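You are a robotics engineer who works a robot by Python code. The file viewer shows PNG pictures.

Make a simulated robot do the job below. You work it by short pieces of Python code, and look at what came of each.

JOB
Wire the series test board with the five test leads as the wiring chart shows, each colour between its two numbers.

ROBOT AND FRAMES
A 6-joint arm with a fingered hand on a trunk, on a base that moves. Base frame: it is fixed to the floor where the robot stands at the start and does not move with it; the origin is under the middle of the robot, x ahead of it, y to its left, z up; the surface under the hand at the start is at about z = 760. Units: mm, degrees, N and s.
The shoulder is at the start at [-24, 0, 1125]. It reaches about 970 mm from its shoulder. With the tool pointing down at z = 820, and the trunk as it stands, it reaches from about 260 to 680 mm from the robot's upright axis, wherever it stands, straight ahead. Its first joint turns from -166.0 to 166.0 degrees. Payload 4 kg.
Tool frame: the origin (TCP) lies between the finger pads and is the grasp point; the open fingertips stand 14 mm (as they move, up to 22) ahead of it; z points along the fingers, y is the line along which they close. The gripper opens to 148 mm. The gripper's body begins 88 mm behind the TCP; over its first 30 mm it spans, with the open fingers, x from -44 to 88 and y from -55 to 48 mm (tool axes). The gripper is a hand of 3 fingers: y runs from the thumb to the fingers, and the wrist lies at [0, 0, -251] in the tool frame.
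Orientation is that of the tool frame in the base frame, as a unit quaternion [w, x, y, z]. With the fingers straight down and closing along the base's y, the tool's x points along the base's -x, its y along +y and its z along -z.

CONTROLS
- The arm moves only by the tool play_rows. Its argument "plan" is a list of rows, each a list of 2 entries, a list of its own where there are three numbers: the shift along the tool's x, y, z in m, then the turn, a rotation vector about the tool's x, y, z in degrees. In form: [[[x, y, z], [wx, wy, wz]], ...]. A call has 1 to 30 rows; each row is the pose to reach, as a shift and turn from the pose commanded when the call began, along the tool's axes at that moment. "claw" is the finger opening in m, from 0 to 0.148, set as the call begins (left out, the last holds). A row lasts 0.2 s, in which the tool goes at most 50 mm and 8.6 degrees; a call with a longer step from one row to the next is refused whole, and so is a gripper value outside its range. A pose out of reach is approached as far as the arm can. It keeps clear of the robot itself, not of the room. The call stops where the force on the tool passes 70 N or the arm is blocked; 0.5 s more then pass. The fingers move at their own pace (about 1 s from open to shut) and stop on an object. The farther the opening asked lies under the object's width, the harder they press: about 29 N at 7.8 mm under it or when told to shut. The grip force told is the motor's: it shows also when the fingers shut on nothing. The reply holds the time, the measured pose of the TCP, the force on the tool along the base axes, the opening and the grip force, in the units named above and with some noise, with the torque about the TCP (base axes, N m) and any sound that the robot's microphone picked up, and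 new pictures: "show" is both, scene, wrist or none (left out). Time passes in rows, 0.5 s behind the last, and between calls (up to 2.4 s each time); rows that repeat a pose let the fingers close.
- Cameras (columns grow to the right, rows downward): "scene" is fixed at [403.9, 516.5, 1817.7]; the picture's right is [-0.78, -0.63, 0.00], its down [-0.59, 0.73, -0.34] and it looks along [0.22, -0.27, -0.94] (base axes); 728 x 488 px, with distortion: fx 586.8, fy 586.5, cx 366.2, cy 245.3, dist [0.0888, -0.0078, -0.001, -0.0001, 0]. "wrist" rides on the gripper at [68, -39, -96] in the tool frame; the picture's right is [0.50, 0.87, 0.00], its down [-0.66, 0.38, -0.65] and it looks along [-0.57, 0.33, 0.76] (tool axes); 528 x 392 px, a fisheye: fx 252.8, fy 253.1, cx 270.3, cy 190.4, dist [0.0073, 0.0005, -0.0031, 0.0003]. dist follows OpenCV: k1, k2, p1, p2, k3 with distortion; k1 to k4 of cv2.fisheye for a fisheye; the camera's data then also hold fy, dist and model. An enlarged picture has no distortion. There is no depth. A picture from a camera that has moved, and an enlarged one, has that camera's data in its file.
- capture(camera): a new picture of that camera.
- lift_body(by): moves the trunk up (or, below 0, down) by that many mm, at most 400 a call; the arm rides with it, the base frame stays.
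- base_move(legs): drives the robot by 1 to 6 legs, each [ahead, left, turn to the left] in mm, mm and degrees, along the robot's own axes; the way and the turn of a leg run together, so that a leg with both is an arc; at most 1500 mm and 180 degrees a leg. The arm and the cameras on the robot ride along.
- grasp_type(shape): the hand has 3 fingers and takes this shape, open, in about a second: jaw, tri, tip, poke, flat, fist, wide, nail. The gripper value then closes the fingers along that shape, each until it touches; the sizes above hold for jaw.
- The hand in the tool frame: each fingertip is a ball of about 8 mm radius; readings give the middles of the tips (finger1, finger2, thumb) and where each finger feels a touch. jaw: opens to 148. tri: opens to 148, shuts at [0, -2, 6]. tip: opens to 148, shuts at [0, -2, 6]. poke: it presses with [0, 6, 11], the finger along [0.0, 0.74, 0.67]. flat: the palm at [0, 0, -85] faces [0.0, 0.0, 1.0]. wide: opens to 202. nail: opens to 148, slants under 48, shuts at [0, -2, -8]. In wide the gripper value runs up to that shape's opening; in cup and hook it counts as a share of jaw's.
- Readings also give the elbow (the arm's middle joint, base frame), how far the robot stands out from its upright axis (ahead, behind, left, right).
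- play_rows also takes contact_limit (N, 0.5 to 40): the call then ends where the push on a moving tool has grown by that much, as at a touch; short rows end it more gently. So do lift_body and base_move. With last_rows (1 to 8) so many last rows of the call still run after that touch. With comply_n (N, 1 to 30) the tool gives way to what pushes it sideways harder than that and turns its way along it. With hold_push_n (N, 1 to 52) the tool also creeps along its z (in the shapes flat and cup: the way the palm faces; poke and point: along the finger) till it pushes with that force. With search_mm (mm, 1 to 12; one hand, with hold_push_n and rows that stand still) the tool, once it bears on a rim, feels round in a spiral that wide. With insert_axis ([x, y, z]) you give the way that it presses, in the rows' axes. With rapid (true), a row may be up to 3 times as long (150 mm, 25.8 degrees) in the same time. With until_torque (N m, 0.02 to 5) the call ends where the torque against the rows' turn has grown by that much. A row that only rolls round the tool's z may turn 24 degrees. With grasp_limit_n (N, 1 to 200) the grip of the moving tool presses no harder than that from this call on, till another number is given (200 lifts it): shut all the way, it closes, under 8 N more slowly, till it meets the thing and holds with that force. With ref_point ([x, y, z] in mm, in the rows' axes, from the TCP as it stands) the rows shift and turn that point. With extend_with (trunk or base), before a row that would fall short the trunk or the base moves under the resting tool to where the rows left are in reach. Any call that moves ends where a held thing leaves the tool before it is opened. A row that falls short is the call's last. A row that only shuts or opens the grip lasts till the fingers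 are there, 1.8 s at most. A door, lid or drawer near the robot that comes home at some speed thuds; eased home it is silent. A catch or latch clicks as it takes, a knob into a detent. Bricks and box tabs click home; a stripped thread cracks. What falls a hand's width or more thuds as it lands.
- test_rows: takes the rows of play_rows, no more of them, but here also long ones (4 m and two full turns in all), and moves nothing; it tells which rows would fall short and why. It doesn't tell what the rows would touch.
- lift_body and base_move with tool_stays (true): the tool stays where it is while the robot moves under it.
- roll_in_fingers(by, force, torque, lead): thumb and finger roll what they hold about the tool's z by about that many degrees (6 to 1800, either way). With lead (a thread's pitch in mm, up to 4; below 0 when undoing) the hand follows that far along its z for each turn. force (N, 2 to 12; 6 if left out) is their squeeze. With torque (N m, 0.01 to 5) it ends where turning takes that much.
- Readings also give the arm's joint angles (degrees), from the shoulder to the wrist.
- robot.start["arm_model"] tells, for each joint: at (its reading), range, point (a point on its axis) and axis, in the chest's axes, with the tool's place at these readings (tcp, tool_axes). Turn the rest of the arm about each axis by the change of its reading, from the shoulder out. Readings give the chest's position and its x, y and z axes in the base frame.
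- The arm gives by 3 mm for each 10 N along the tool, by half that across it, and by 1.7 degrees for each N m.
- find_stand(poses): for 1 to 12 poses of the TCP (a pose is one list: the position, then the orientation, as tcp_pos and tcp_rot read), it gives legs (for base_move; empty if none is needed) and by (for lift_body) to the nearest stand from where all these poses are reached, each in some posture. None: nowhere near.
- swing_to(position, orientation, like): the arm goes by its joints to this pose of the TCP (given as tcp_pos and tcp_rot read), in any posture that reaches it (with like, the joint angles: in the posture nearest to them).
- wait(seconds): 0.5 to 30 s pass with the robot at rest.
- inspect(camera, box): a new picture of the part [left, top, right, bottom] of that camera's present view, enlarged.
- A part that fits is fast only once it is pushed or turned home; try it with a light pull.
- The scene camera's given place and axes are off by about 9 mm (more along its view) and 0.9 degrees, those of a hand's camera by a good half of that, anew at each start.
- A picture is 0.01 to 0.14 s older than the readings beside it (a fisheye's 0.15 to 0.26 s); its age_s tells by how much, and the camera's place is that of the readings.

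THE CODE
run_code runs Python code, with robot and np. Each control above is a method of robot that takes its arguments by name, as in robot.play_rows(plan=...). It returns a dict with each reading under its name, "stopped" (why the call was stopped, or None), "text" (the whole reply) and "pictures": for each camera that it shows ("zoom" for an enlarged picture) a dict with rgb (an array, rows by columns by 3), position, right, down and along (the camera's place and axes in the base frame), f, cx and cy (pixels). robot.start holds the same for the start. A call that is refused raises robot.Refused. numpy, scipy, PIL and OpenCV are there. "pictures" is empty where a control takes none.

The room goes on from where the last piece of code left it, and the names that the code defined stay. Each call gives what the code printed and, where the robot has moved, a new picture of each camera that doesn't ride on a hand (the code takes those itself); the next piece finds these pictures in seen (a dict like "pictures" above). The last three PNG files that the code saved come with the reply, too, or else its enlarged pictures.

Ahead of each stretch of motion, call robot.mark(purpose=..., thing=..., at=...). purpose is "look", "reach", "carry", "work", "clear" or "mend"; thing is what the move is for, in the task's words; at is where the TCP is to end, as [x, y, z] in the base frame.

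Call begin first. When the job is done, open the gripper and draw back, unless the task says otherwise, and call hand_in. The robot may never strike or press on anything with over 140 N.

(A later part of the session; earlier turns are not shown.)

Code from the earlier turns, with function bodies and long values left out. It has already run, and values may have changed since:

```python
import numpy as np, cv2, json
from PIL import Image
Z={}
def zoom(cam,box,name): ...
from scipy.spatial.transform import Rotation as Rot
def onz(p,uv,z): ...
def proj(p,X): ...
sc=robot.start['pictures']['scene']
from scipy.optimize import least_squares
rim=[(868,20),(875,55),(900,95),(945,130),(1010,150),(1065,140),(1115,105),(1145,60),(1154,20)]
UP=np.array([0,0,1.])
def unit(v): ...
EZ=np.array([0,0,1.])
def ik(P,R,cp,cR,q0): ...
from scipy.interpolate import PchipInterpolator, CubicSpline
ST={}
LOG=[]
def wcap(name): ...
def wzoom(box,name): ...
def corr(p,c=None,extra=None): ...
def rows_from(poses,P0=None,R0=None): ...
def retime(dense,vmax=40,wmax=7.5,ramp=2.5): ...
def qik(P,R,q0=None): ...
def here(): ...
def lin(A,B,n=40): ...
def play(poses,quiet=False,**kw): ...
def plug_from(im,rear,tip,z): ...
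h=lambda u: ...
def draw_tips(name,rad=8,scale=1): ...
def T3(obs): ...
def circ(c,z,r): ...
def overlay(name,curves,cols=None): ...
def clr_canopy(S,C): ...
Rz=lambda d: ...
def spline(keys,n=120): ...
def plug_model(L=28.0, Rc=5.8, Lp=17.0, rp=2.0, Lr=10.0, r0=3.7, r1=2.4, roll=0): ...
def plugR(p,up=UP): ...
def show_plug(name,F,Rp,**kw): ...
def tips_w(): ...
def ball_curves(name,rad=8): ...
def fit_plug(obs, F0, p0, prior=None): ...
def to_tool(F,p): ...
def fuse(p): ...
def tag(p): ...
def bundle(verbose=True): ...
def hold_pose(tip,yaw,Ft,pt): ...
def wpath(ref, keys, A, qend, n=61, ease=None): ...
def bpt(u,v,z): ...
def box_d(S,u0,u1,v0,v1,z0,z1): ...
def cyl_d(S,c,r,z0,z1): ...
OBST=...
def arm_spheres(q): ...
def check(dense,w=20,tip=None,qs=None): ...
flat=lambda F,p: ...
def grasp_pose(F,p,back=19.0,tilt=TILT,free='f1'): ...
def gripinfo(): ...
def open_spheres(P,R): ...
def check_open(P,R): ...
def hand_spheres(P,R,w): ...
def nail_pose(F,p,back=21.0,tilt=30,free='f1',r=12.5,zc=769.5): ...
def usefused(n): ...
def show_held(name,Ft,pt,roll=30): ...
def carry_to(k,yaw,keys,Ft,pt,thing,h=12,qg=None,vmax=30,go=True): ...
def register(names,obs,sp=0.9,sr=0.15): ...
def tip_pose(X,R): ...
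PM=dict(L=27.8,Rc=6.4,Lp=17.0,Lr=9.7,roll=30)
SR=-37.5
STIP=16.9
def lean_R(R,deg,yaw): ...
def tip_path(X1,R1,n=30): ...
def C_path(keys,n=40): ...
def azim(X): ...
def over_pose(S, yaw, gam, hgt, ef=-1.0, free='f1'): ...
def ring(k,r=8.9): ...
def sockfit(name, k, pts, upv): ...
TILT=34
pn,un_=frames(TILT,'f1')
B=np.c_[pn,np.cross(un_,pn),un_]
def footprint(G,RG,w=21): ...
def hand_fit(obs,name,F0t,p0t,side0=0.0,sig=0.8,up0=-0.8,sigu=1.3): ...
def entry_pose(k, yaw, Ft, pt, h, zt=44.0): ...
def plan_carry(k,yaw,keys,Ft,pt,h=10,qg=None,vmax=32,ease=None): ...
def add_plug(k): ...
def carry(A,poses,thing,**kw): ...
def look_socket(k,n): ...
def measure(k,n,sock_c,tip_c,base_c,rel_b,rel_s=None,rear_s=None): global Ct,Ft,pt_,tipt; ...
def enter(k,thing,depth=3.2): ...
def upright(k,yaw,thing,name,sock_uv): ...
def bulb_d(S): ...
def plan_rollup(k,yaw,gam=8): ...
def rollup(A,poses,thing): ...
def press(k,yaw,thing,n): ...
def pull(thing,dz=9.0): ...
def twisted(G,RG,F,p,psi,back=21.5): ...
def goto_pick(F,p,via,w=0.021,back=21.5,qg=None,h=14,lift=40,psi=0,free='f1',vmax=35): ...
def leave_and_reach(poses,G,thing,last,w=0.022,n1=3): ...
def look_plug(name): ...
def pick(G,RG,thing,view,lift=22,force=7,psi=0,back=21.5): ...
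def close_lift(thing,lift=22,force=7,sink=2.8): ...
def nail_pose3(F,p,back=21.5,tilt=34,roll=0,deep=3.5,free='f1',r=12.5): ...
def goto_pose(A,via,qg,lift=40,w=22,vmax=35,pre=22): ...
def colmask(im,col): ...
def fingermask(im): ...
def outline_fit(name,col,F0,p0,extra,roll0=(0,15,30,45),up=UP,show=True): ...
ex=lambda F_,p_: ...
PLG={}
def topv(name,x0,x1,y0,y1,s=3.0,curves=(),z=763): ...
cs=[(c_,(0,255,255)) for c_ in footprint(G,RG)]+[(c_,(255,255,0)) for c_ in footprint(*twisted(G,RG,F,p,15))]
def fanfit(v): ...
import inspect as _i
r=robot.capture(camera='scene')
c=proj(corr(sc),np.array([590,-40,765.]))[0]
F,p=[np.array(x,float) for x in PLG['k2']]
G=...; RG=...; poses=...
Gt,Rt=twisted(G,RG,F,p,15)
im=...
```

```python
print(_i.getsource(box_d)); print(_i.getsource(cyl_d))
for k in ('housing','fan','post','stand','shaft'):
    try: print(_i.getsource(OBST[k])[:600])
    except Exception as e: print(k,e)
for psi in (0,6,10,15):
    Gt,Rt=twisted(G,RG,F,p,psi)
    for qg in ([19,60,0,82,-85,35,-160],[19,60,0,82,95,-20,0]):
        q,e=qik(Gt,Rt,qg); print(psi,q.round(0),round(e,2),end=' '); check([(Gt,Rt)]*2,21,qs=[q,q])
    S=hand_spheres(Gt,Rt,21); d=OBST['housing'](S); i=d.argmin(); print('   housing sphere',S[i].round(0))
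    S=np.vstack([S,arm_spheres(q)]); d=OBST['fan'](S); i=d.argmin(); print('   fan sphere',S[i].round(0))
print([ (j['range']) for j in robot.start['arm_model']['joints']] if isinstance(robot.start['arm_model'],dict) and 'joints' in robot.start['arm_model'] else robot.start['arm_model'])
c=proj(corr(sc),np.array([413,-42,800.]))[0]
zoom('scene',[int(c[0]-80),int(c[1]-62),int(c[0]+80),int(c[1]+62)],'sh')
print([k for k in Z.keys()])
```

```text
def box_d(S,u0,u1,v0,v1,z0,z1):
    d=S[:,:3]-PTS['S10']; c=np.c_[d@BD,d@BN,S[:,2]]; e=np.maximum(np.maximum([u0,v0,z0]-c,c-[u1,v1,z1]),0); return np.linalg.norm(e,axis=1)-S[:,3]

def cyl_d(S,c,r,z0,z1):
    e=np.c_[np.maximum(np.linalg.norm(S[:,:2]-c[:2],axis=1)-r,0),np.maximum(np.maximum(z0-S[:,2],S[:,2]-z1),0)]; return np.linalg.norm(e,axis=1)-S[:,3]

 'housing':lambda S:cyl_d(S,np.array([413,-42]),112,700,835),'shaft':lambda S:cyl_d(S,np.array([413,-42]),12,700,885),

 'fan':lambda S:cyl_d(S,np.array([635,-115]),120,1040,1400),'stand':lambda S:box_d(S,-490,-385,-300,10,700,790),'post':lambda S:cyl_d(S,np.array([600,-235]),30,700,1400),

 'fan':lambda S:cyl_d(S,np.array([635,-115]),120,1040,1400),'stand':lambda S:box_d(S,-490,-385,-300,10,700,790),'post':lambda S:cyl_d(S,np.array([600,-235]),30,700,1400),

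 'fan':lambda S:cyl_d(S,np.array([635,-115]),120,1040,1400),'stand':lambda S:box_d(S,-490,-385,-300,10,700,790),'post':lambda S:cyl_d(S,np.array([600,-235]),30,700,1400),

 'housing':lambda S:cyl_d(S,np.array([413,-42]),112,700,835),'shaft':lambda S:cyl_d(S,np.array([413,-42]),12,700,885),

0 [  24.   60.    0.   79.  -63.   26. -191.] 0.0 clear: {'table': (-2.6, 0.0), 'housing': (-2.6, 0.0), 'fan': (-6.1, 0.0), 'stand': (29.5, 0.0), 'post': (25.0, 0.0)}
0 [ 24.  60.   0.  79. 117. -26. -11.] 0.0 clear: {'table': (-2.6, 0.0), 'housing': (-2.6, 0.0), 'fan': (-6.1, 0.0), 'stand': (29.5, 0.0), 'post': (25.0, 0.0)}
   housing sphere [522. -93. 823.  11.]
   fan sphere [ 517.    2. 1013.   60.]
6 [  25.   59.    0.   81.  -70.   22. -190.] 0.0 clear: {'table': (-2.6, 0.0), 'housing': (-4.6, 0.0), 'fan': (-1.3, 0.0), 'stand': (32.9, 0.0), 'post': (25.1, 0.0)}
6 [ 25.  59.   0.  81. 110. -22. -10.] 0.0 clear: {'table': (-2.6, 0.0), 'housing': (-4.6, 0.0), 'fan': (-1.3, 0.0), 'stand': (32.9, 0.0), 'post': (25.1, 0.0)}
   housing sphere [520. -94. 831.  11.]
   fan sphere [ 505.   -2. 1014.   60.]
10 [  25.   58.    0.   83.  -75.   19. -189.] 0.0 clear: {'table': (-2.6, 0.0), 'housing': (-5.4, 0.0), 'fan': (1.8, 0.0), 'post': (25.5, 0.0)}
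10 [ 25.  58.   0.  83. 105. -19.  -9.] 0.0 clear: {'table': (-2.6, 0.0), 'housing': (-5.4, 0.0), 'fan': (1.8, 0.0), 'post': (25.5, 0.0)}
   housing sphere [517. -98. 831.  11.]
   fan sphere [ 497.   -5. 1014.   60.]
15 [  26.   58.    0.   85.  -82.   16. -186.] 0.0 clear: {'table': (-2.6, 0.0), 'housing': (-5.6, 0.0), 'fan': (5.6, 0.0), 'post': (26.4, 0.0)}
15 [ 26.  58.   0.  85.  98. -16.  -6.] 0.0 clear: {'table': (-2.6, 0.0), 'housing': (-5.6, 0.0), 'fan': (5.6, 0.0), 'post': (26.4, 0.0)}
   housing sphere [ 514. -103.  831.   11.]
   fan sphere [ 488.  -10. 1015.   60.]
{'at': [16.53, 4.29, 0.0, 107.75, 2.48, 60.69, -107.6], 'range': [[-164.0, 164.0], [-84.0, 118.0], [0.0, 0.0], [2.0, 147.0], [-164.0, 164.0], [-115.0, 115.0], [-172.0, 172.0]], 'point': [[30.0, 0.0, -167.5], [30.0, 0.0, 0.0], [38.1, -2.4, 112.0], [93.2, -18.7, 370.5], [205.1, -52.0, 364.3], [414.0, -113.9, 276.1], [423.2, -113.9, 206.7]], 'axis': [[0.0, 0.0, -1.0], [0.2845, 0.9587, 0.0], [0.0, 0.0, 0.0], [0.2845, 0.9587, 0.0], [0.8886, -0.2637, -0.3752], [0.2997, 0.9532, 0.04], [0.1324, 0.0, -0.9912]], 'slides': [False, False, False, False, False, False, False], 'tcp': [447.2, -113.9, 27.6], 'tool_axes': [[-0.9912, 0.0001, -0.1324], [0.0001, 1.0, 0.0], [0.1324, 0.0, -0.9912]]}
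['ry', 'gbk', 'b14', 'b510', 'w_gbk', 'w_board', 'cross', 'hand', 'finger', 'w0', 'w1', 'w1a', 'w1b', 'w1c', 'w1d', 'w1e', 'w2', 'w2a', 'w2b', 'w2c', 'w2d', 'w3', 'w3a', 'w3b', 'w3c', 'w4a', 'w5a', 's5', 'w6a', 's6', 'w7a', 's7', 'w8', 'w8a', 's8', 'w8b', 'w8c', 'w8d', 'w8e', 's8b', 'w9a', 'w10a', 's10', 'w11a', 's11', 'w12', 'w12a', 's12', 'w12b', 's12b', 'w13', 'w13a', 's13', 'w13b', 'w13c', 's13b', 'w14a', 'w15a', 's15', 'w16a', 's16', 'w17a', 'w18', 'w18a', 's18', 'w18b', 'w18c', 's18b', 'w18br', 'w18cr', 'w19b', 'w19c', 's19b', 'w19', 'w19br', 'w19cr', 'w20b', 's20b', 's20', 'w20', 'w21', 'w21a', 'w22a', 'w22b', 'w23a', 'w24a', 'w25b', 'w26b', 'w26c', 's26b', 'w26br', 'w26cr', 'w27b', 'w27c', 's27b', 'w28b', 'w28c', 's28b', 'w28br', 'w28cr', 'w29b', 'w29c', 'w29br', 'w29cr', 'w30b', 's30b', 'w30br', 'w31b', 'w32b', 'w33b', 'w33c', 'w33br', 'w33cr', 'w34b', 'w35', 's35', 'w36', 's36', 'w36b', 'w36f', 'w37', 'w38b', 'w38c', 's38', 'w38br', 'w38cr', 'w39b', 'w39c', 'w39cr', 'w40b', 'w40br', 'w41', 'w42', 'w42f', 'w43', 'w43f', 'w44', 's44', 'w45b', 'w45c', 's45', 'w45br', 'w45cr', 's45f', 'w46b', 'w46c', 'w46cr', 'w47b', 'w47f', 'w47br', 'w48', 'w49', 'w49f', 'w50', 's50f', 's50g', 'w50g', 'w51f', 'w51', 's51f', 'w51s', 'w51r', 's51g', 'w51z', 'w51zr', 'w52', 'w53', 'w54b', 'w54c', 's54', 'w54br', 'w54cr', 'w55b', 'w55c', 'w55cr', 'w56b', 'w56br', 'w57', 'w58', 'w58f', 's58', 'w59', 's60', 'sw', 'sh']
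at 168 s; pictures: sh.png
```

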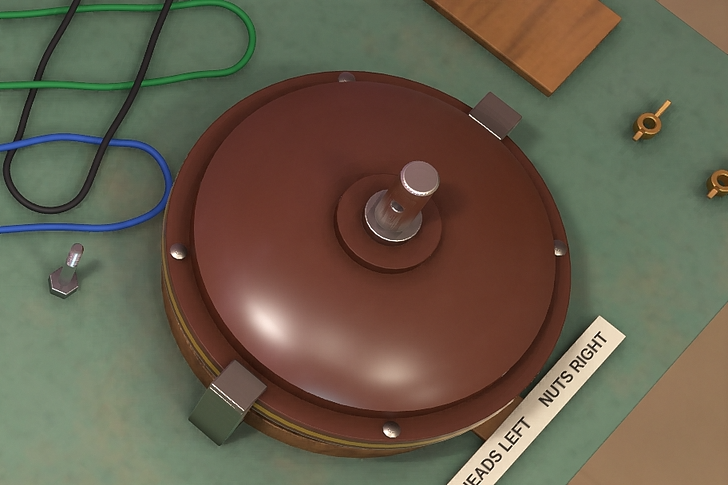

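```python
c=corr(Z['sh'])
pts=np.array([(163,235),(200,140),(280,85),(365,71),(450,90),(530,150),(570,255),(545,355),(400,445),(280,420),(185,330)])
for z in (790,805,820):
    X=np.array([onz(c,u,z) for u in pts])[:,:2]
    s=least_squares(lambda x:np.linalg.norm(X-x[:2],axis=1)-x[2],[413,-42,90]); print(z,s.x.round(1),np.abs(s.fun).max().round(1))
OBST['housing']=lambda S:np.minimum(cyl_d(S,np.array([413,-42]),100,700,815),cyl_d(S,np.array([413,-42]),88,700,838))
OBST['fan']=lambda S:np.minimum(cyl_d(S,np.array([633,-123]),110,1068,1400),cyl_d(S,np.array([633,-123]),92,1042,1400))
G,RG,poses=goto_pick(F,p,via=[(0.25,(596,425,886)),(0.5,(575,170,895)),(0.72,(570,-80,838))],qg=[19,60,0,82,95,-20,0],lift=46,psi=12)
print(ST['qs'][::8].round(0))
print(robot.test_rows(plan=rows_from(poses[:30]))['text'])
```

```text
790 [411.7 -45.4  97.5] 3.3
805 [411.5 -37.2  96.1] 3.3
820 [411.3 -29.   94.6] 3.2
goal joints [ 25.76  56.26   0.    84.79 104.74 -17.93 -10.64] 0.0
clear: {'table': (11.4, 1.0), 'housing': (11.5, 1.0), 'fan': (17.8, 0.83), 'post': (25.9, 1.0), 'plug5': (29.1, 0.0), 'plug4': (13.3, 0.0)}
clear: {'table': (-2.6, 0.0), 'housing': (9.1, 1.0), 'fan': (26.7, 0.0), 'stand': (29.5, 0.0), 'post': (25.0, 0.0)}
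37 would fall short: row 27, 28, 29, 30 (row 27: the arm can't take that pose from this posture; short by 21.0 mm and 349.0 degrees; another posture of the arm reaches the last pose; with extend_with the robot looks for a place from which the rows are in reach)
[[ -20.   51.    0.   80.   -8.   34. -103.]
 [ -20.   47.    0.   82.   -7.   34. -103.]
 [ -19.   43.    0.   86.   -5.   33. -101.]
 [ -14.   38.    0.   93.    6.   28.  -92.]
 [  -3.   34.    0.  103.   21.   21.  -79.]
 [   9.   31.    0.  110.   42.   11.  -62.]
 [  18.   35.    0.  109.   64.    1.  -44.]
 [  23.   44.    0.  100.   84.   -9.  -27.]
 [  26.   51.    0.   91.   98.  -15.  -16.]
 [  26.   54.    0.   86.  103.  -17.  -12.]
 [  26.   56.    0.   85.  105.  -18.  -11.]]
would fall short: row 27, 28, 29, 30 (row 27: the arm can't take that pose from this posture; short by 21.0 mm and 349.0 degrees; another posture of the arm reaches the last pose; with extend_with the robot looks for a place from which the rows are in reach)
fingertips at the last pose, as now bent (base frame): [[578.0, -65.0, 852.0], [560.0, -68.0, 846.0], [567.0, -52.0, 843.0]]
at 168 s; pictures: scene
```

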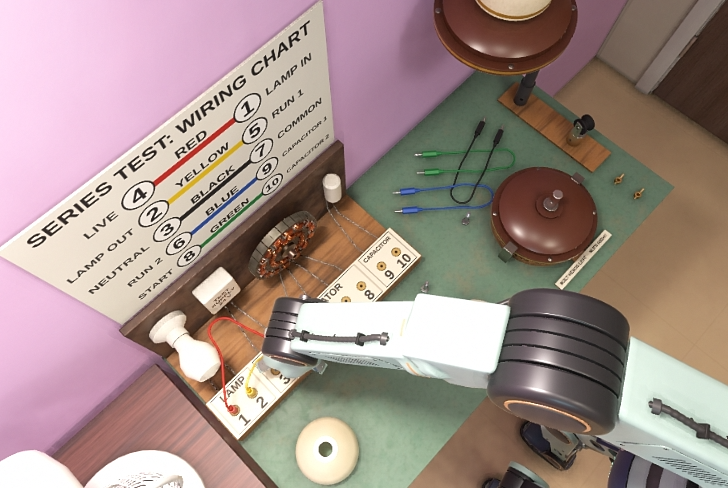

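```python
print(ST['cp'],ST['cR'].round(3)); print(ST['r']['text'])
print(robot.start['text'][:1500])
for tilt in (34,38,42):
  G_,R_=nail_pose(F,p,21.5,tilt)
  for psi in (6,12,18):
    Gt,Rt=twisted(G_,R_,F,p,psi)
    out=[]
    for d in ([0,0,0],[0,0,60],[0,0,120],[60,0,0],[0,-100,0],[0,-200,0]):
        q,e=ik(Gt,Rt,ST['cp']+np.array(d),ST['cR'],np.array([19,60,0,82,-85,25,-170.])); out.append(q[3:].round(0).tolist())
    print(tilt,psi,out)
```

```text
[ -23.1  232.3 1129.3] [[ 0.99  0.    0.13]
 [ 0.    1.    0.  ]
 [-0.13 -0.    0.99]]
time: 167.9
tcp_pos: [606.1, 445.4, 812.5]
tcp_rot: [0.076, -0.329, 0.941, -0.014]
ft_force: [-1.6, 0.5, -4.9]
wrist_torque: [-0.02, 0.13, 0.04]
width: 4.7
grip_force: 26.6
shape: nail
fingertips: [[9.9, 6.5, -6.6], [-8.5, 4.7, -8.5], [0.6, -10.8, -8.0]]
touch: [[5.2, 3.8, -0.8], [-4.7, 2.8, -8.1], [-0.3, -5.0, -7.5]]
joint angles: [-20.0, 50.9, 0.0, 79.5, -7.5, 33.9, -102.9]
elbow: [325.0, 339.4, 1290.2]
joints allow a turn about the tool's z of: [270.0, -70.0]
trunk travel left (down, up): [-275.0, 42.0]
robot x, y, heading: [29.0, 233.4, -0.2]
stands out: [619.0, 278.0, 341.0, 260.0]
chest position: [-23.1, 232.3, 1129.3]
chest axes: [[0.9911, 0.0, -0.1328], [0.0, 1.0, -0.0002], [0.1328, 0.0002, 0.9911]]
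time: 0.0
tcp_pos: [392.7, -114.4, 1097.9]
tcp_rot: [0.0, 0.0, 1.0, 0.001]
ft_force: [0.2, 0.3, 0.5]
wrist_torque: [0.01, -0.01, 0.04]
width: 147.8
grip_force: 0.0
shape: jaw
fingertips: [[71.2, 40.6, 6.2], [-71.0, 41.5, 6.2], [-0.4, -82.5, 6.4]]
joint angles: [16.5, 4.3, 0.0, 107.8, 2.5, 60.7, -107.6]
elbow: [83.4, -19.0, 1482.6]
trunk travel left (down, up): [-275.0, 42.0]
robot x, y, heading: [1.2, 0.3, 0.0]
stands out: [475.0, 278.0, 341.0, 260.0]
chest position: [-53.9, 0.4, 1129.1]
chest axes: [[0.9912, 0.0, -0.1322], [0.0, 1.0, 0.0], [0.1322, 0.0, 0.9912]]
34 6 [[81.0, -70.0, 22.0, -190.0], [76.0, -76.0, 21.0, -183.0], [69.0, -79.0, 21.0, -180.0], [95.0, -94.0, 19.0, -166.0], [90.0, -77.0, 26.0, -174.0], [95.0, -76.0, 31.0, -166.0]]
34 12 [[84.0, -78.0, 18.0, -188.0], [79.0, -86.0, 18.0, -179.0], [72.0, -90.0, 18.0, -174.0], [97.0, -108.0, 17.0, -159.0], [93.0, -86.0, 23.0, -170.0], [97.0, -84.0, 28.0, -163.0]]
34 18 [[86.0, -88.0, 14.0, -184.0], [81.0, -99.0, 14.0, -172.0], [74.0, -104.0, 15.0, -166.0], [98.0, -124.0, 15.0, -149.0], [95.0, -98.0, 20.0, -165.0], [100.0, -94.0, 25.0, -159.0]]
38 6 [[83.0, -83.0, 24.0, -176.0], [78.0, -89.0, 24.0, -170.0], [71.0, -91.0, 24.0, -167.0], [96.0, -106.0, 23.0, -154.0], [92.0, -86.0, 29.0, -164.0], [95.0, -82.0, 34.0, -159.0]]
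38 12 [[86.0, -94.0, 20.0, -171.0], [81.0, -101.0, 21.0, -163.0], [73.0, -104.0, 21.0, -160.0], [99.0, -119.0, 21.0, -147.0], [94.0, -97.0, 26.0, -159.0], [98.0, -91.0, 32.0, -155.0]]
38 18 [[88.0, -108.0, 17.0, -163.0], [83.0, -116.0, 18.0, -155.0], [76.0, -119.0, 19.0, -151.0], [100.0, -134.0, 20.0, -138.0], [97.0, -109.0, 24.0, -153.0], [101.0, -101.0, 29.0, -151.0]]
42 6 [[85.0, -94.0, 27.0, -165.0], [79.0, -99.0, 27.0, -160.0], [72.0, -100.0, 28.0, -157.0], [98.0, -113.0, 28.0, -146.0], [93.0, -93.0, 33.0, -156.0], [96.0, -87.0, 38.0, -153.0]]
42 12 [[88.0, -106.0, 24.0, -158.0], [82.0, -111.0, 25.0, -153.0], [75.0, -113.0, 26.0, -150.0], [100.0, -126.0, 27.0, -139.0], [96.0, -104.0, 30.0, -151.0], [99.0, -96.0, 36.0, -149.0]]
42 18 [[90.0, -120.0, 22.0, -150.0], [85.0, -125.0, 23.0, -145.0], [77.0, -127.0, 24.0, -142.0], [102.0, -139.0, 26.0, -132.0], [98.0, -116.0, 28.0, -145.0], [102.0, -107.0, 34.0, -144.0]]
at 168 s; pictures: none, as the robot has not moved
```

```python
def rows_from(poses,P0=None,R0=None):
    P0=ST['P'] if P0 is None else P0; R0=ST['R'] if R0 is None else R0
    out=[]; prev=np.zeros(3)
    for P,R in poses:
        v=np.degrees(Rot.from_matrix(R0.T@R).as_rotvec()); a=np.linalg.norm(v)
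        if a>90:
            v2=v*(1-360/a)
            if np.linalg.norm(v2-prev)<np.linalg.norm(v-prev): v=v2
        prev=v; out.append([(R0.T@(P-P0)/1000).tolist(),v.tolist()])
    return out
Gt,Rt=twisted(G,RG,F,p,12); A=(Gt+[0,0,14],Rt); q1,e=qik(*A,[19,60,0,82,95,-20,0])
P0,R0=here(); ref=-8*EZ; X0=P0+R0@ref
ease=PchipInterpolator([0,0.1,0.2,0.88,1],[0,0.004,0.09,0.975,1])
d=wpath(ref,[(0.1,X0+[-2,0,46]),(0.2,(597,425,886)),(0.5,(570,170,895)),(0.75,(566,-80,838)),(0.88,A[0]+Rt@ref+[0,0,22])],A,q1,n=101,ease=ease)
check(d[10:],22,qs=ST['qs'][10:])
poses=retime(d,vmax=40,wmax=8.2); print(len(poses))
for P,R in poses: print(P.round(0),end=' ')
rows=rows_from(poses); print(np.array([r[1] for r in rows]).round(0)[::3])
print(robot.test_rows(plan=rows[:30])['text'])
print(robot.test_rows(plan=rows_from(poses[2::2]+[poses[-1]]))['text'])
```

```text
clear: {'table': (11.2, 1.0), 'housing': (10.7, 0.74), 'fan': (17.5, 0.86), 'post': (25.7, 1.0), 'plug5': (33.2, 0.0), 'plug4': (18.7, 0.0)}
35
[606. 445. 820.] [605. 445. 844.] [603. 442. 868.] [601. 434. 875.] [599. 425. 878.] [596. 413. 880.] [594. 398. 881.] [591. 381. 883.] [589. 362. 884.] [587. 344. 884.] [584. 325. 885.] [582. 305. 886.] [581. 285. 886.] [579. 266. 887.] [577. 246. 887.] [576. 227. 887.] [575. 207. 888.] [574. 188. 888.] [573. 170. 888.] [573. 151. 887.] [573. 131. 885.] [572. 110. 882.] [572.  87. 878.] [571.  64. 874.] [571.  41. 868.] [570.  17. 862.] [570.  -7. 856.] [569. -31. 848.] [569. -55. 841.] [569. -77. 834.] [569. -98. 826.] [ 572. -122.  817.] [ 576. -144.  805.] [ 577. -145.  788.] [ 577. -145.  780.] [[  0.  -0.   0.]
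 [ -2.  -5.  13.]
 [ -6.  -7.  36.]
 [ -8.  -9.  60.]
 [ -9. -11.  84.]
 [ -9. -14. 107.]
 [ -9. -19. 131.]
 [ -9. -26. 154.]
 [ -7. -34. 176.]
 [ -7. -46. 198.]
 [ -9. -63. 217.]
 [-13. -81. 232.]]
every row is in reach
fingertips at the last pose, as now bent (base frame): [[572.0, -81.0, 848.0], [554.0, -79.0, 841.0], [565.0, -65.0, 839.0]]
every row is in reach
fingertips at the last pose, as now bent (base frame): [[575.0, -152.0, 795.0], [562.0, -142.0, 786.0], [578.0, -135.0, 786.0]]
at 168 s; pictures: scene
```

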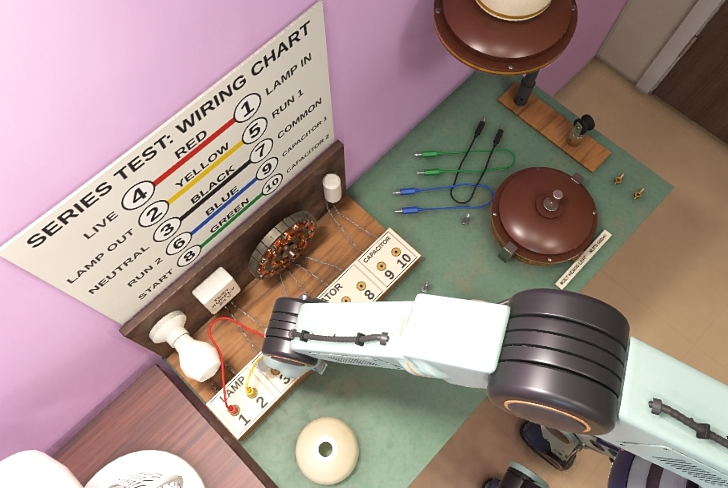

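```python
P0,R0=here()
up=[here()]+[(P0+[-0.04*dz,0,dz],R0) for dz in (8,30,54,66)]
robot.mark(purpose='clear',thing='red test lead',at=up[-1][0].round().tolist())
r=play(up,claw=0.022,grasp_limit_n=200)
A=(Gt+[0,0,20],Rt); q1,e=qik(*A,[19,60,0,82,95,-20,0])
d=wpath(ref,[(0.15,(594,385,895)),(0.45,(570,170,893)),(0.76,(567,-80,840)),(0.9,A[0]+Rt@ref+[-1,3,20])],A,q1,n=101,ease=PchipInterpolator([0,0.5,0.9,1],[0,0.55,0.97,1]))
check(d,22,qs=ST['qs'])
poses=retime(d,vmax=42,wmax=8.5,ramp=1.0); print(len(poses)); print([P.round(0).tolist() for P,R in poses[-6:]])
wcap('w61f')
```

```text
time: 170.7 | tcp_pos: [602.7, 444.3, 881.9] | tcp_rot: [0.078, -0.329, 0.941, -0.013] | ft_force: [0.5, 0.5, -0.4] | wrist_torque: [0.0, 0.0, 0.01] | width: 22.7 | grip_force: 0.1 | fingertips: [[17.0, 10.7, -8.0], [-16.9, 9.9, -8.1], [-0.1, -18.4, -7.4]] | joint angles: [-20.5, 43.4, 0.0, 81.7, -6.9, 39.0, -103.3] | joints allow a turn about the tool's z of: [270.0, -70.0]
clear: {'table': (17.2, 1.0), 'housing': (12.6, 1.0), 'fan': (16.5, 0.88), 'post': (25.7, 1.0)}
31
[[570.0, -69.0, 838.0], [570.0, -88.0, 832.0], [571.0, -108.0, 825.0], [574.0, -130.0, 816.0], [576.0, -143.0, 802.0], [577.0, -145.0, 786.0]]
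at 171 s; pictures: scene, w61f.png
```

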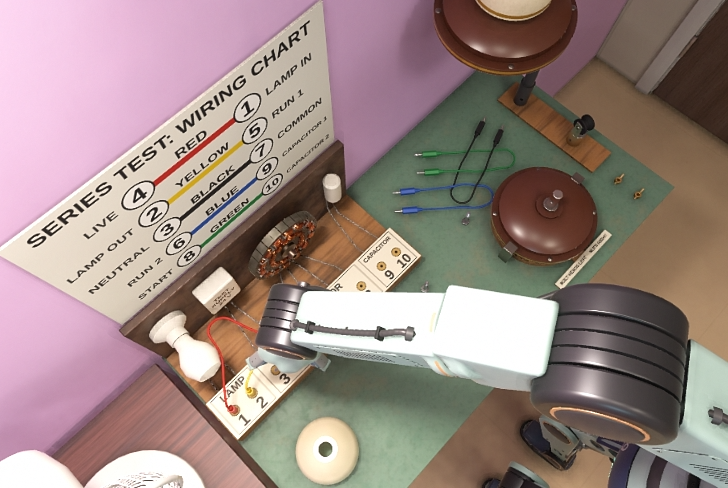

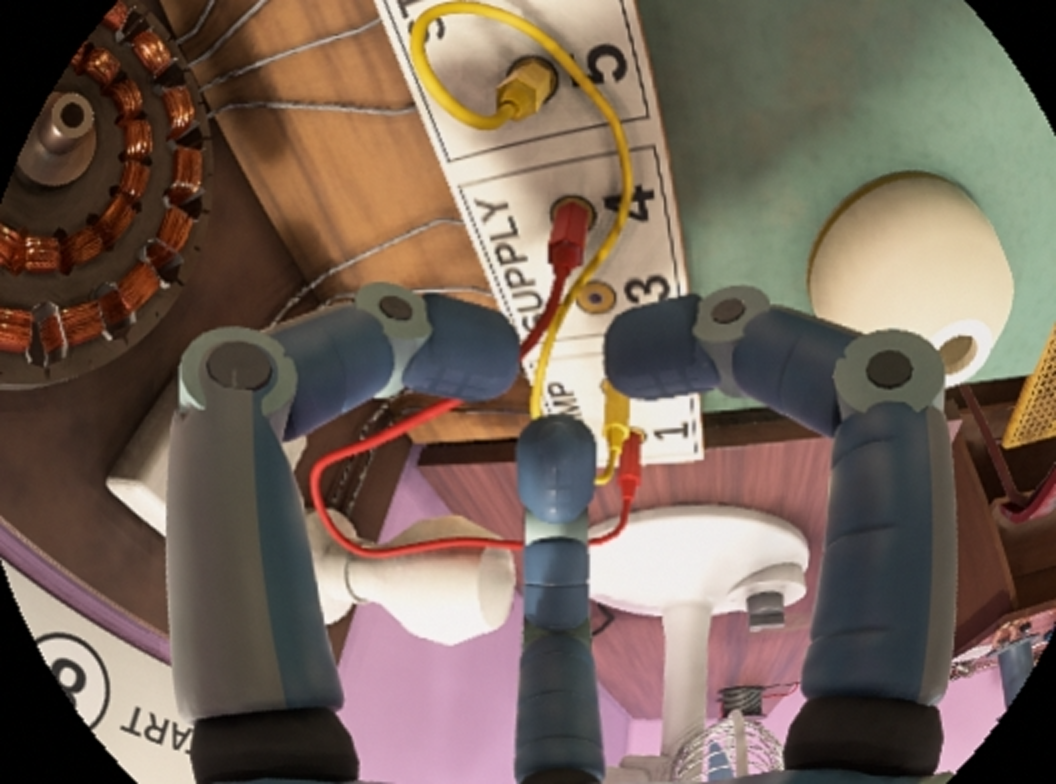

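```python
wzoom([220,20,400,220],'w61')
d=wpath(ref,[(0.15,(594,385,895)),(0.45,(570,170,893)),(0.78,(567,-85,836)),(0.93,A[0]+Rt@ref+[-1,5,15])],A,q1,n=101,ease=PchipInterpolator([0,0.5,0.93,1],[0,0.53,0.965,1]))
check(d,22,qs=ST['qs'])
poses=retime(d,vmax=42,wmax=8.55,ramp=0.8); print(len(poses))
rows=rows_from(poses); Rs=Rot.from_rotvec(np.radians([r_[1] for r_ in rows])); print(np.degrees((Rs[:-1].inv()*Rs[1:]).magnitude()).max(), np.linalg.norm(np.diff([r_[1] for r_ in rows],axis=0),axis=1).max())
print(robot.test_rows(plan=rows[:30])['text'])
robot.mark(purpose='reach',thing='black test lead',at=Gt.round().tolist())
try:
    r=play(poses)
    G,RG=Gt,Rt
    look_plug('w62')
except robot.Refused as e: print('refused',e)
```

```text
clear: {'table': (17.2, 1.0), 'housing': (12.6, 1.0), 'fan': (19.4, 0.96), 'post': (25.7, 1.0)}
30
8.548455264680815 9.757409798791057
every row is in reach
fingertips at the last pose, as now bent (base frame): [[579.0, -156.0, 805.0], [553.0, -141.0, 788.0], [584.0, -127.0, 788.0]]
time: 177.1 | tcp_pos: [573.8, -146.0, 785.7] | tcp_rot: [0.212, 0.915, -0.28, 0.198] | ft_force: [-0.5, -0.5, 0.3] | wrist_torque: [0.0, 0.02, -0.01] | width: 22.7 | grip_force: 0.1 | fingertips: [[17.0, 10.7, -8.0], [-16.9, 9.9, -8.1], [-0.1, -18.4, -7.4]] | joint angles: [26.0, 55.6, 0.0, 85.2, 106.1, -18.0, -12.0] | joints allow a turn about the tool's z of: [180.0, -160.0]
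hand off goal [-4.32 -0.55 19.04]
at 177 s; pictures: scene, w62.png, w62f.png, fit.png
```

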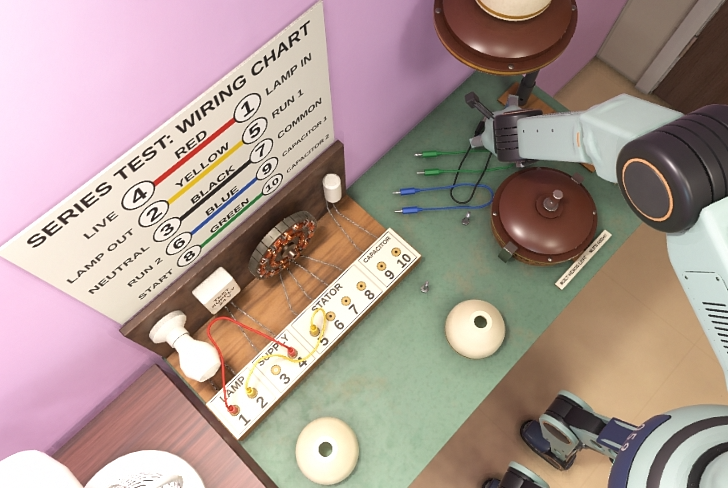

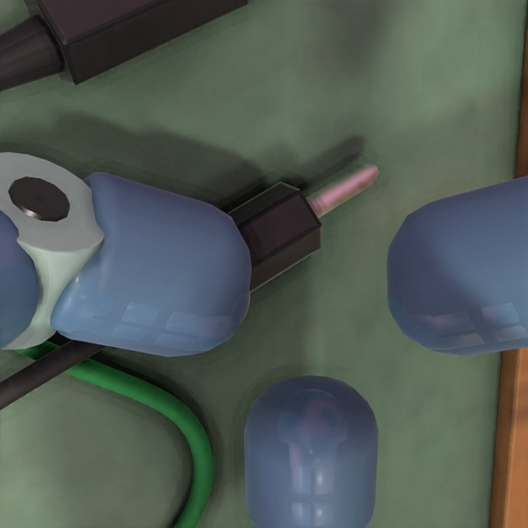

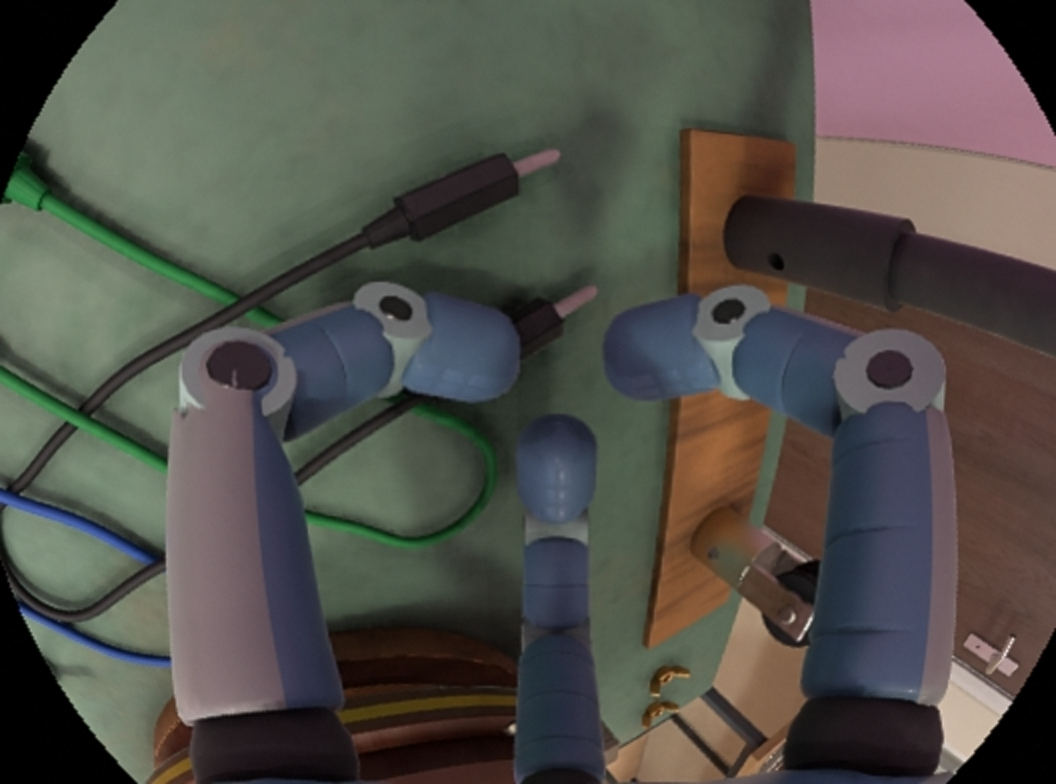

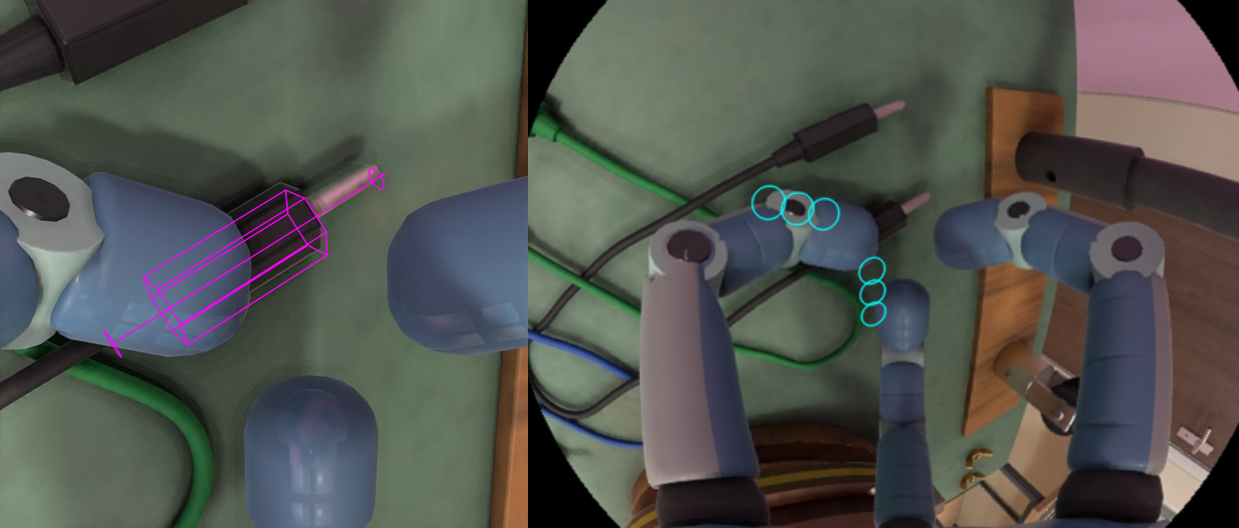

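```python
F,p=fit_plug([('w62',STIP,(379,171)),('w62',None,(316,206)),('w62',0,(308,211)),('w62',None,(80,350))],F,p,flat); print(F,p)
G,RG=nail_pose(F,p,back=21.0,tilt=TILT); G,RG=twisted(G,RG,F,p,3,21.0)
Image.fromarray(overlay('w62',[F+c@plugR(p).T for c in plug_model(**PM)],[(255,0,255)])).save('fit.png')
print(G-Z['w62']['P'])
```

```text
res [ 1.6 -1.8 -0.6 -1.7  1.4  0.2  0.1  0. ] sd [0.27 0.44 0.5 ] [0.49 0.57]
[ 578.88 -157.33  765.32] [ 0.23 -0.97 -0.  ]
[  4.58  -0.36 -19.09]
at 177 s; pictures: fit.png
```

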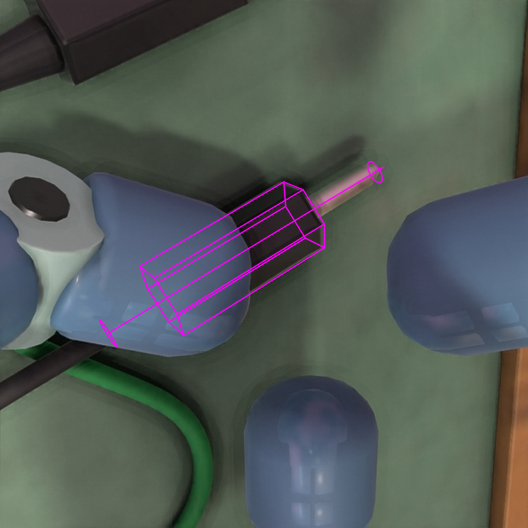

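```python
def pick(G,RG,thing,view,lift=22,force=7,psi=0,back=21.5):
    usefused(view)
    robot.mark(purpose='reach',thing=thing,at=G.round().tolist())
    if psi:
        tw=lambda a,dz:(lambda x:(x[0]+[0,0,dz],x[1]))(twisted(G,RG,F,p,a,back))
        h0=ST['P'][2]-G[2]
        poses=([tw(psi,15)] if h0>16 else [])+[tw(psi,10),tw(psi,6.5),tw(psi*.9,4.6),tw(psi*.6,3.8),tw(psi*.25,3.6),tw(0,3.5)]
    else:
        poses=retime(lin(here(),(G+[0,0,10],RG)),vmax=8,wmax=6,ramp=1)+[(G+[0,0,dz],RG) for dz in (7.5,5.6,4.2)]
    poses+=[(G+[0,0,dz],RG) for dz in (3.0,2.1,1.1,0.1,-0.9,-1.9)]
    r=play(poses,contact_limit=3,quiet=True); print('touch',ST['P']-G,r['stopped'],r['ft_force']); gripinfo()
    if not r['stopped'] or ST['P'][2]-G[2]>4.8 or np.degrees(Rot.from_matrix(ST['R']@RG.T).magnitude())>2.5: print('CHECK',np.degrees(Rot.from_matrix(ST['R']@RG.T).as_rotvec())); return False
    return close_lift(thing,lift,force)
ok=pick(G,RG,'black test lead','w62',psi=9,back=21.0)
wzoom([225,110,345,240],'w63'); wcap('w63f')
```

```text
touch [2.02 0.66 4.08] stopped in row 12: the force on the tool changed by as much as was asked; the commanded pose now lies on the row's line, as far along as the tool got [-0.8, 1.2, 2.5]
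tips [[12.2, -0.8, 17.9], [-11.7, -16.8, 1.8], [-11.8, 15.9, 0.9]] touch []
closed [0.72 1.66 2.08] [-1.3, -0.7, 0.9] 8.6 3.4
tips [[-3.0, -0.6, 14.4], [-7.4, -12.6, 3.8], [-9.5, 11.1, 3.2]] touch [[-4.4, -2.8, 5.7], [-6.7, -5.7, -2.8], [-7.9, 4.7, -1.8]]
grip [-0.7, 0.7, 1.6] 7.3 5.0
tips [[0.3, 0.6, 13.8], [-7.4, -12.6, 3.8], [-10.0, 10.9, 3.4]] touch [[-1.2, -2.6, 3.9], [-5.6, -5.6, -1.8], [-7.8, 4.9, -2.7]]
time: 183.3 | tcp_pos: [579.4, -144.8, 790.5] | tcp_rot: [0.231, 0.887, -0.358, 0.181] | ft_force: [0.7, -0.7, -0.3] | wrist_torque: [0.01, -0.01, -0.01] | width: 7.3 | grip_force: 4.9 | fingertips: [[5.6, 4.3, -11.5], [-10.6, 8.6, -7.3], [-0.1, -12.7, -8.4]] | touch: [[0.2, 3.3, -4.1], [-7.7, 1.9, -1.8], [-4.5, -7.4, -1.9]] | joint angles: [23.9, 57.1, 0.0, 80.1, 118.0, -25.8, -14.4] | joints allow a turn about the tool's z of: [180.0, -160.0]
tips [[-0.6, -0.9, 13.4], [-8.1, -12.7, 3.3], [-10.0, 10.9, 3.4]] touch [[-0.8, -2.8, 4.4], [-5.7, -5.5, -1.7], [-7.4, 4.2, -2.7]]
at 183 s; pictures: scene, w63.png, w63f.png
```

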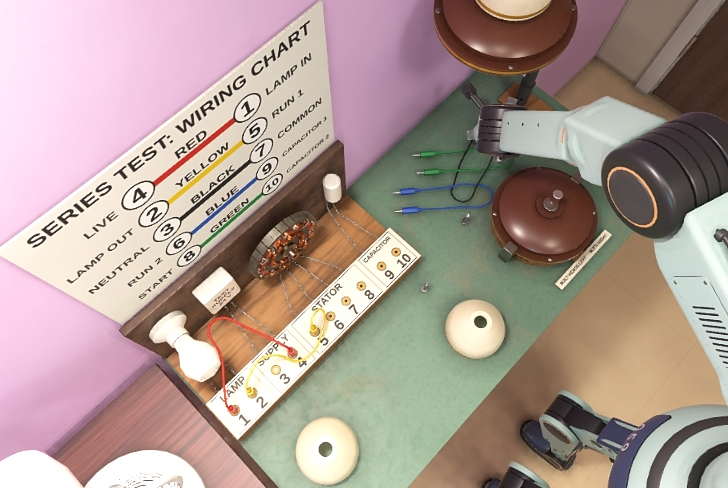

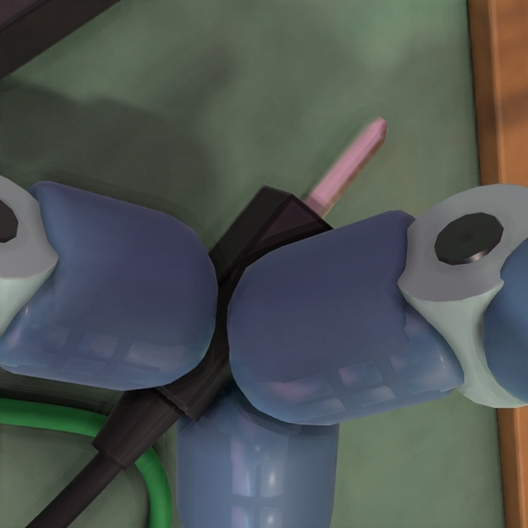

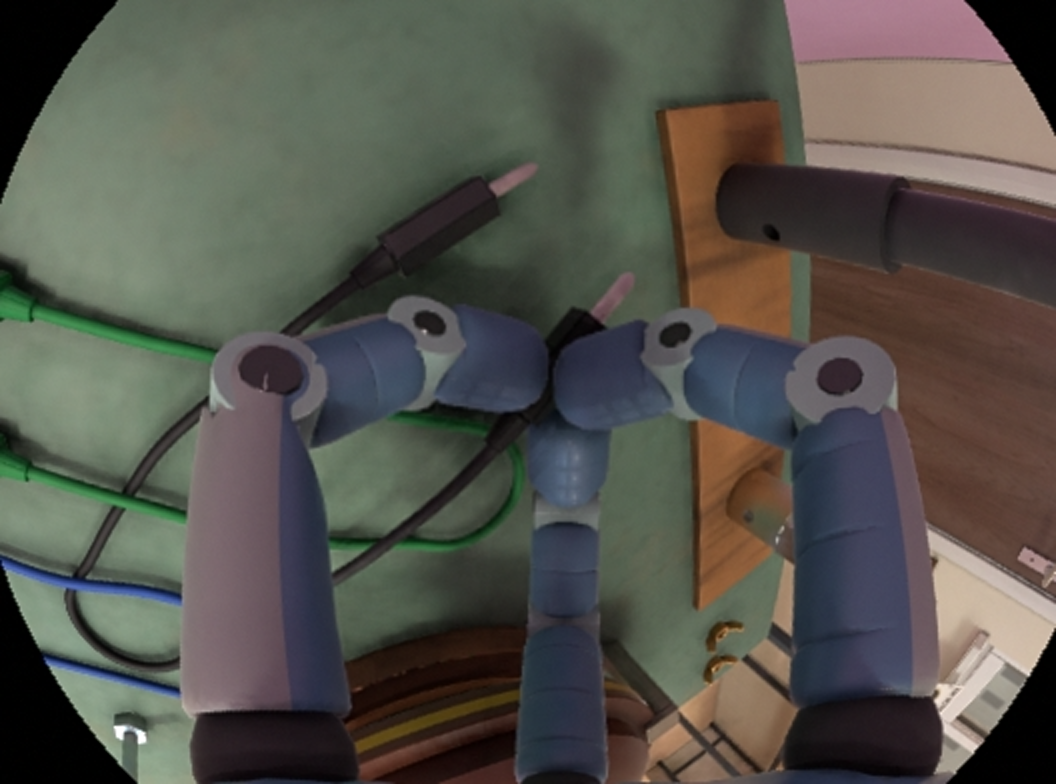

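```python
Ft,pt_=hand_fit([('w63',STIP,(384,119)),('w63',SR,(108,457)),('w63',None,(316,205))],'w63',B@[13,0,0],pn)
tipt=Ft+pt_*17
# compare with earlier grasps
for L in LOG:
    if L.get('shape')=='nail' and len(L.get('touch',[]))==3 and L['grip_force']<9: print(round(L['time']),L['grip_force'],(np.array(L['fingertips'])@B).round(1).tolist())
c=proj(corr(sc),np.array([590,10,765.]))[0]
zoom('scene',[int(c[0]-90),int(c[1]-70),int(c[0]+90),int(c[1]+60)],'s63')
```

```text
res [ 0.3  0.5  0.1 -0.1  0.4  0.3 -0.1 -0.1] sd [0.37 0.38 0.6 ] [1.31 1.8 ]
face [14.71  2.63 -1.2 ] dir [ 0.99  0.11 -0.05] angle to z 53.5
36 0.0 [[12.9, 0.2, 17.5], [-13.1, -17.5, 0.7], [-13.6, 18.9, 1.1]]
38 6.2 [[-1.2, -0.5, 12.8], [-8.4, -12.3, 4.0], [-10.9, 12.7, 2.2]]
40 3.9 [[1.6, 0.4, 12.4], [-10.4, -12.9, 2.7], [-10.4, 11.4, 2.8]]
40 8.2 [[0.2, 0.3, 10.7], [-10.4, -12.9, 2.7], [-10.4, 11.4, 2.8]]
44 8.6 [[-2.4, 0.7, 11.7], [-8.5, -11.5, 3.1], [-10.1, 11.1, 2.8]]
50 8.4 [[-9.9, 0.3, 11.2], [-8.4, -10.9, 3.3], [-8.3, 10.2, 2.2]]
61 0.1 [[13.2, 0.6, 17.2], [-12.4, -18.0, 0.6], [-13.0, 18.1, 0.7]]
63 2.9 [[4.8, 0.9, 15.5], [-11.3, -12.4, 3.5], [-11.4, 13.0, 4.3]]
64 3.8 [[5.8, 0.4, 14.8], [-11.3, -12.4, 3.5], [-11.0, 11.9, 3.7]]
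66 4.5 [[2.7, 0.9, 13.4], [-8.2, -11.9, 4.4], [-10.4, 11.6, 3.6]]
67 6.3 [[4.2, -0.9, 13.8], [-9.7, -11.6, 4.3], [-10.4, 11.6, 3.6]]
71 3.4 [[2.6, -0.6, 14.1], [-8.9, -12.7, 3.6], [-9.5, 11.2, 3.3]]
72 0.7 [[4.5, 0.5, 13.7], [-8.4, -11.4, 2.2], [-9.5, 11.2, 3.3]]
74 5.0 [[-0.0, -0.3, 13.1], [-8.6, -12.8, 2.8], [-9.5, 11.2, 3.3]]
76 0.8 [[2.8, -0.5, 13.7], [-8.6, -12.8, 2.8], [-9.0, 10.6, 2.8]]
80 0.1 [[3.7, -0.8, 11.4], [-8.6, -12.8, 2.8], [-9.0, 10.6, 2.8]]
82 0.0 [[8.7, 0.6, 15.8], [-12.0, -14.0, 1.1], [-11.4, 14.8, 1.2]]
95 0.0 [[11.1, -0.2, 17.0], [-12.1, -16.8, 1.2], [-12.2, 16.2, 1.4]]
97 2.1 [[5.1, -0.7, 14.9], [-9.9, -12.1, 4.3], [-10.6, 12.2, 4.1]]
97 5.3 [[1.9, 0.0, 15.1], [-9.9, -12.1, 4.3], [-10.6, 12.2, 4.1]]
99 2.8 [[3.8, 0.1, 15.6], [-10.4, -11.9, 3.1], [-10.6, 12.2, 4.1]]
103 4.8 [[0.2, 0.2, 13.8], [-8.5, -12.3, 3.9], [-10.0, 11.6, 3.3]]
105 5.1 [[0.2, 0.2, 13.8], [-8.5, -12.3, 3.9], [-10.0, 11.6, 3.3]]
107 7.5 [[-1.8, -0.8, 12.1], [-7.3, -12.0, 3.4], [-9.5, 10.7, 3.5]]
123 2.9 [[3.7, -0.9, 14.3], [-10.0, -11.4, 3.7], [-11.2, 11.8, 3.0]]
124 5.5 [[0.5, 0.7, 14.2], [-8.9, -12.2, 5.2], [-11.6, 11.3, 3.5]]
125 5.0 [[2.1, -1.0, 14.3], [-8.1, -11.5, 4.3], [-9.5, 10.7, 3.2]]
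128 5.4 [[3.7, 0.4, 13.3], [-9.0, -12.3, 5.6], [-9.5, 10.7, 3.2]]
131 4.3 [[1.9, -0.8, 14.6], [-8.0, -11.8, 4.2], [-9.5, 10.7, 3.2]]
133 6.3 [[1.3, -0.3, 12.7], [-8.9, -12.1, 3.3], [-9.5, 10.7, 3.2]]
149 3.6 [[-2.4, 0.2, 15.5], [-9.4, -11.5, 5.0], [-10.8, 11.8, 3.6]]
150 6.9 [[0.1, -0.1, 14.2], [-9.8, -11.7, 3.4], [-9.9, 11.5, 3.1]]
151 6.8 [[0.5, -0.3, 13.8], [-9.8, -11.7, 3.4], [-9.9, 11.5, 3.1]]
154 6.6 [[2.2, -1.5, 13.3], [-10.2, -11.3, 3.8], [-9.9, 11.5, 3.1]]
156 6.6 [[-1.0, -1.0, 13.9], [-8.5, -12.1, 4.3], [-9.9, 11.5, 3.1]]
159 7.0 [[-2.0, -0.1, 13.6], [-8.0, -12.6, 4.9], [-9.7, 10.5, 4.1]]
181 3.4 [[-3.0, -0.6, 14.4], [-7.4, -12.6, 3.8], [-9.5, 11.1, 3.2]]
182 5.0 [[0.3, 0.6, 13.8], [-7.4, -12.6, 3.8], [-10.0, 10.9, 3.4]]
183 4.9 [[-0.6, -0.9, 13.4], [-8.1, -12.7, 3.3], [-10.0, 10.9, 3.4]]
at 183 s; pictures: s63.png
```

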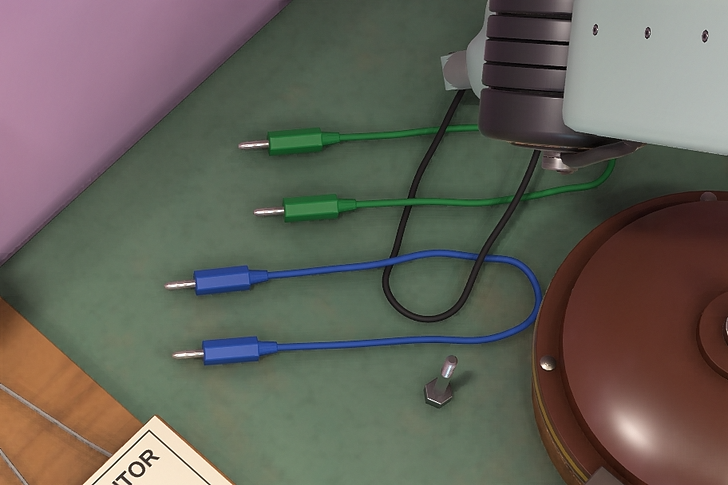

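```python
P0,R0=here(); pw=R0@pt_; ph=unit(np.r_[pw[:2],0]); ax=np.cross(ph,UP)
def kpose(X,pitch,yaw=0): 
    return (np.array(X,float),Rz(yaw)@Rot.from_rotvec(np.radians(pitch)*ax).as_matrix()@R0)
KEYS=[here(),kpose((590,-115,845),10),kpose((608,-50,895),22),kpose((622,40,935),30),kpose((630,130,975),34),kpose((630,200,1030),34)]
d=spline(KEYS,121); q=ST['q'].copy(); qs=[]
for P,R in d: q,e=qik(P,R,q); qs.append(q)
qs=np.array(qs); print(qs[::15].round(0)); check(d,6,tip=tipt,qs=qs)
print(robot.test_rows(plan=rows_from(d[6::6]))['text'])
```

```text
[[ 24.  57.   0.  80. 118. -26. -15.]
 [ 20.  52.   0.  86. 103. -30.   3.]
 [ 15.  49.   0.  90.  93. -37.  15.]
 [ 10.  48.   0.  93.  89. -45.  22.]
 [  4.  47.   0.  93.  90. -52.  25.]
 [ -2.  47.   0.  93.  92. -60.  26.]
 [ -8.  46.   0.  91.  95. -66.  25.]
 [-14.  45.   0.  89.  99. -71.  22.]
 [-19.  42.   0.  85. 104. -77.  17.]]
clear: {'table': (23.5, 0.0), 'stator': (33.6, 0.92), 'housing': (16.1, 0.01), 'fan': (9.8, 0.0), 'post': (27.5, 0.0)}
every row is in reach
fingertips at the last pose, as now bent (base frame): [[626.0, 206.0, 1039.0], [615.0, 203.0, 1026.0], [636.0, 212.0, 1027.0]]
at 183 s; pictures: scene
```

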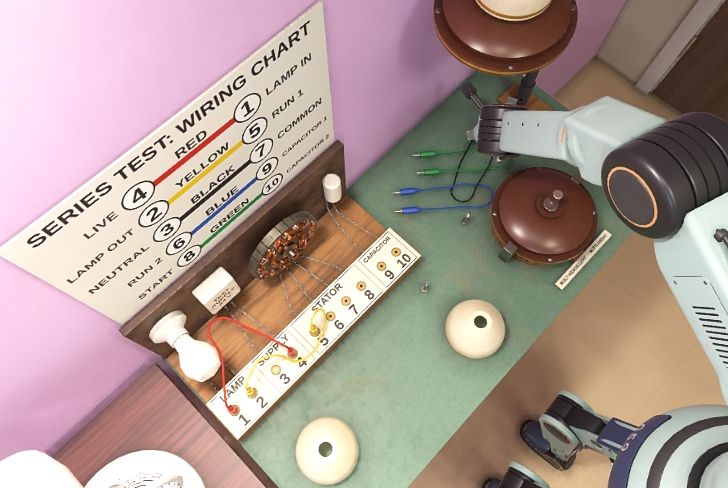

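```python
DP=d
def looktable(n,X=(590,10,765),hw=100,hh=72):
    wcap('w%sf'%n); c=proj(corr(sc),np.array(X,float))[0]
    zoom('scene',[int(c[0]-hw),int(c[1]-hh),int(c[0]+hw),int(c[1]+hh)],'s%s'%n)
i1=int(np.argmin([abs(P[1]+40) for P,R in DP])); poses=retime(DP[:i1+1],vmax=18,wmax=5,ramp=2); print(len(poses),poses[-1][0])
robot.mark(purpose='carry',thing='black test lead',at=poses[-1][0].round().tolist())
r=play(poses); gripinfo(); looktable(64)
```

```text
11 [609.92 -40.41 900.29]
time: 186.0 | tcp_pos: [609.1, -40.8, 898.2] | tcp_rot: [0.365, 0.812, -0.333, 0.312] | ft_force: [-0.6, -0.6, 0.3] | wrist_torque: [-0.02, 0.0, -0.03] | width: 7.3 | grip_force: 4.7 | fingertips: [[5.6, 4.3, -11.5], [-10.6, 8.6, -7.3], [-0.1, -12.7, -8.4]] | touch: [[0.1, 3.1, -4.3], [-8.0, 3.3, -2.6], [-4.3, -7.3, -2.1]] | joint angles: [7.6, 47.6, 0.0, 93.1, 88.5, -48.5, 24.2] | joints allow a turn about the tool's z of: [140.0, -190.0]
tips [[-0.6, -0.9, 13.4], [-8.1, -12.7, 3.3], [-10.0, 10.9, 3.4]] touch [[-1.0, -2.6, 4.5], [-5.8, -6.9, -0.8], [-7.3, 4.2, -2.4]]
at 186 s; pictures: scene, w64f.png, s64.png
```

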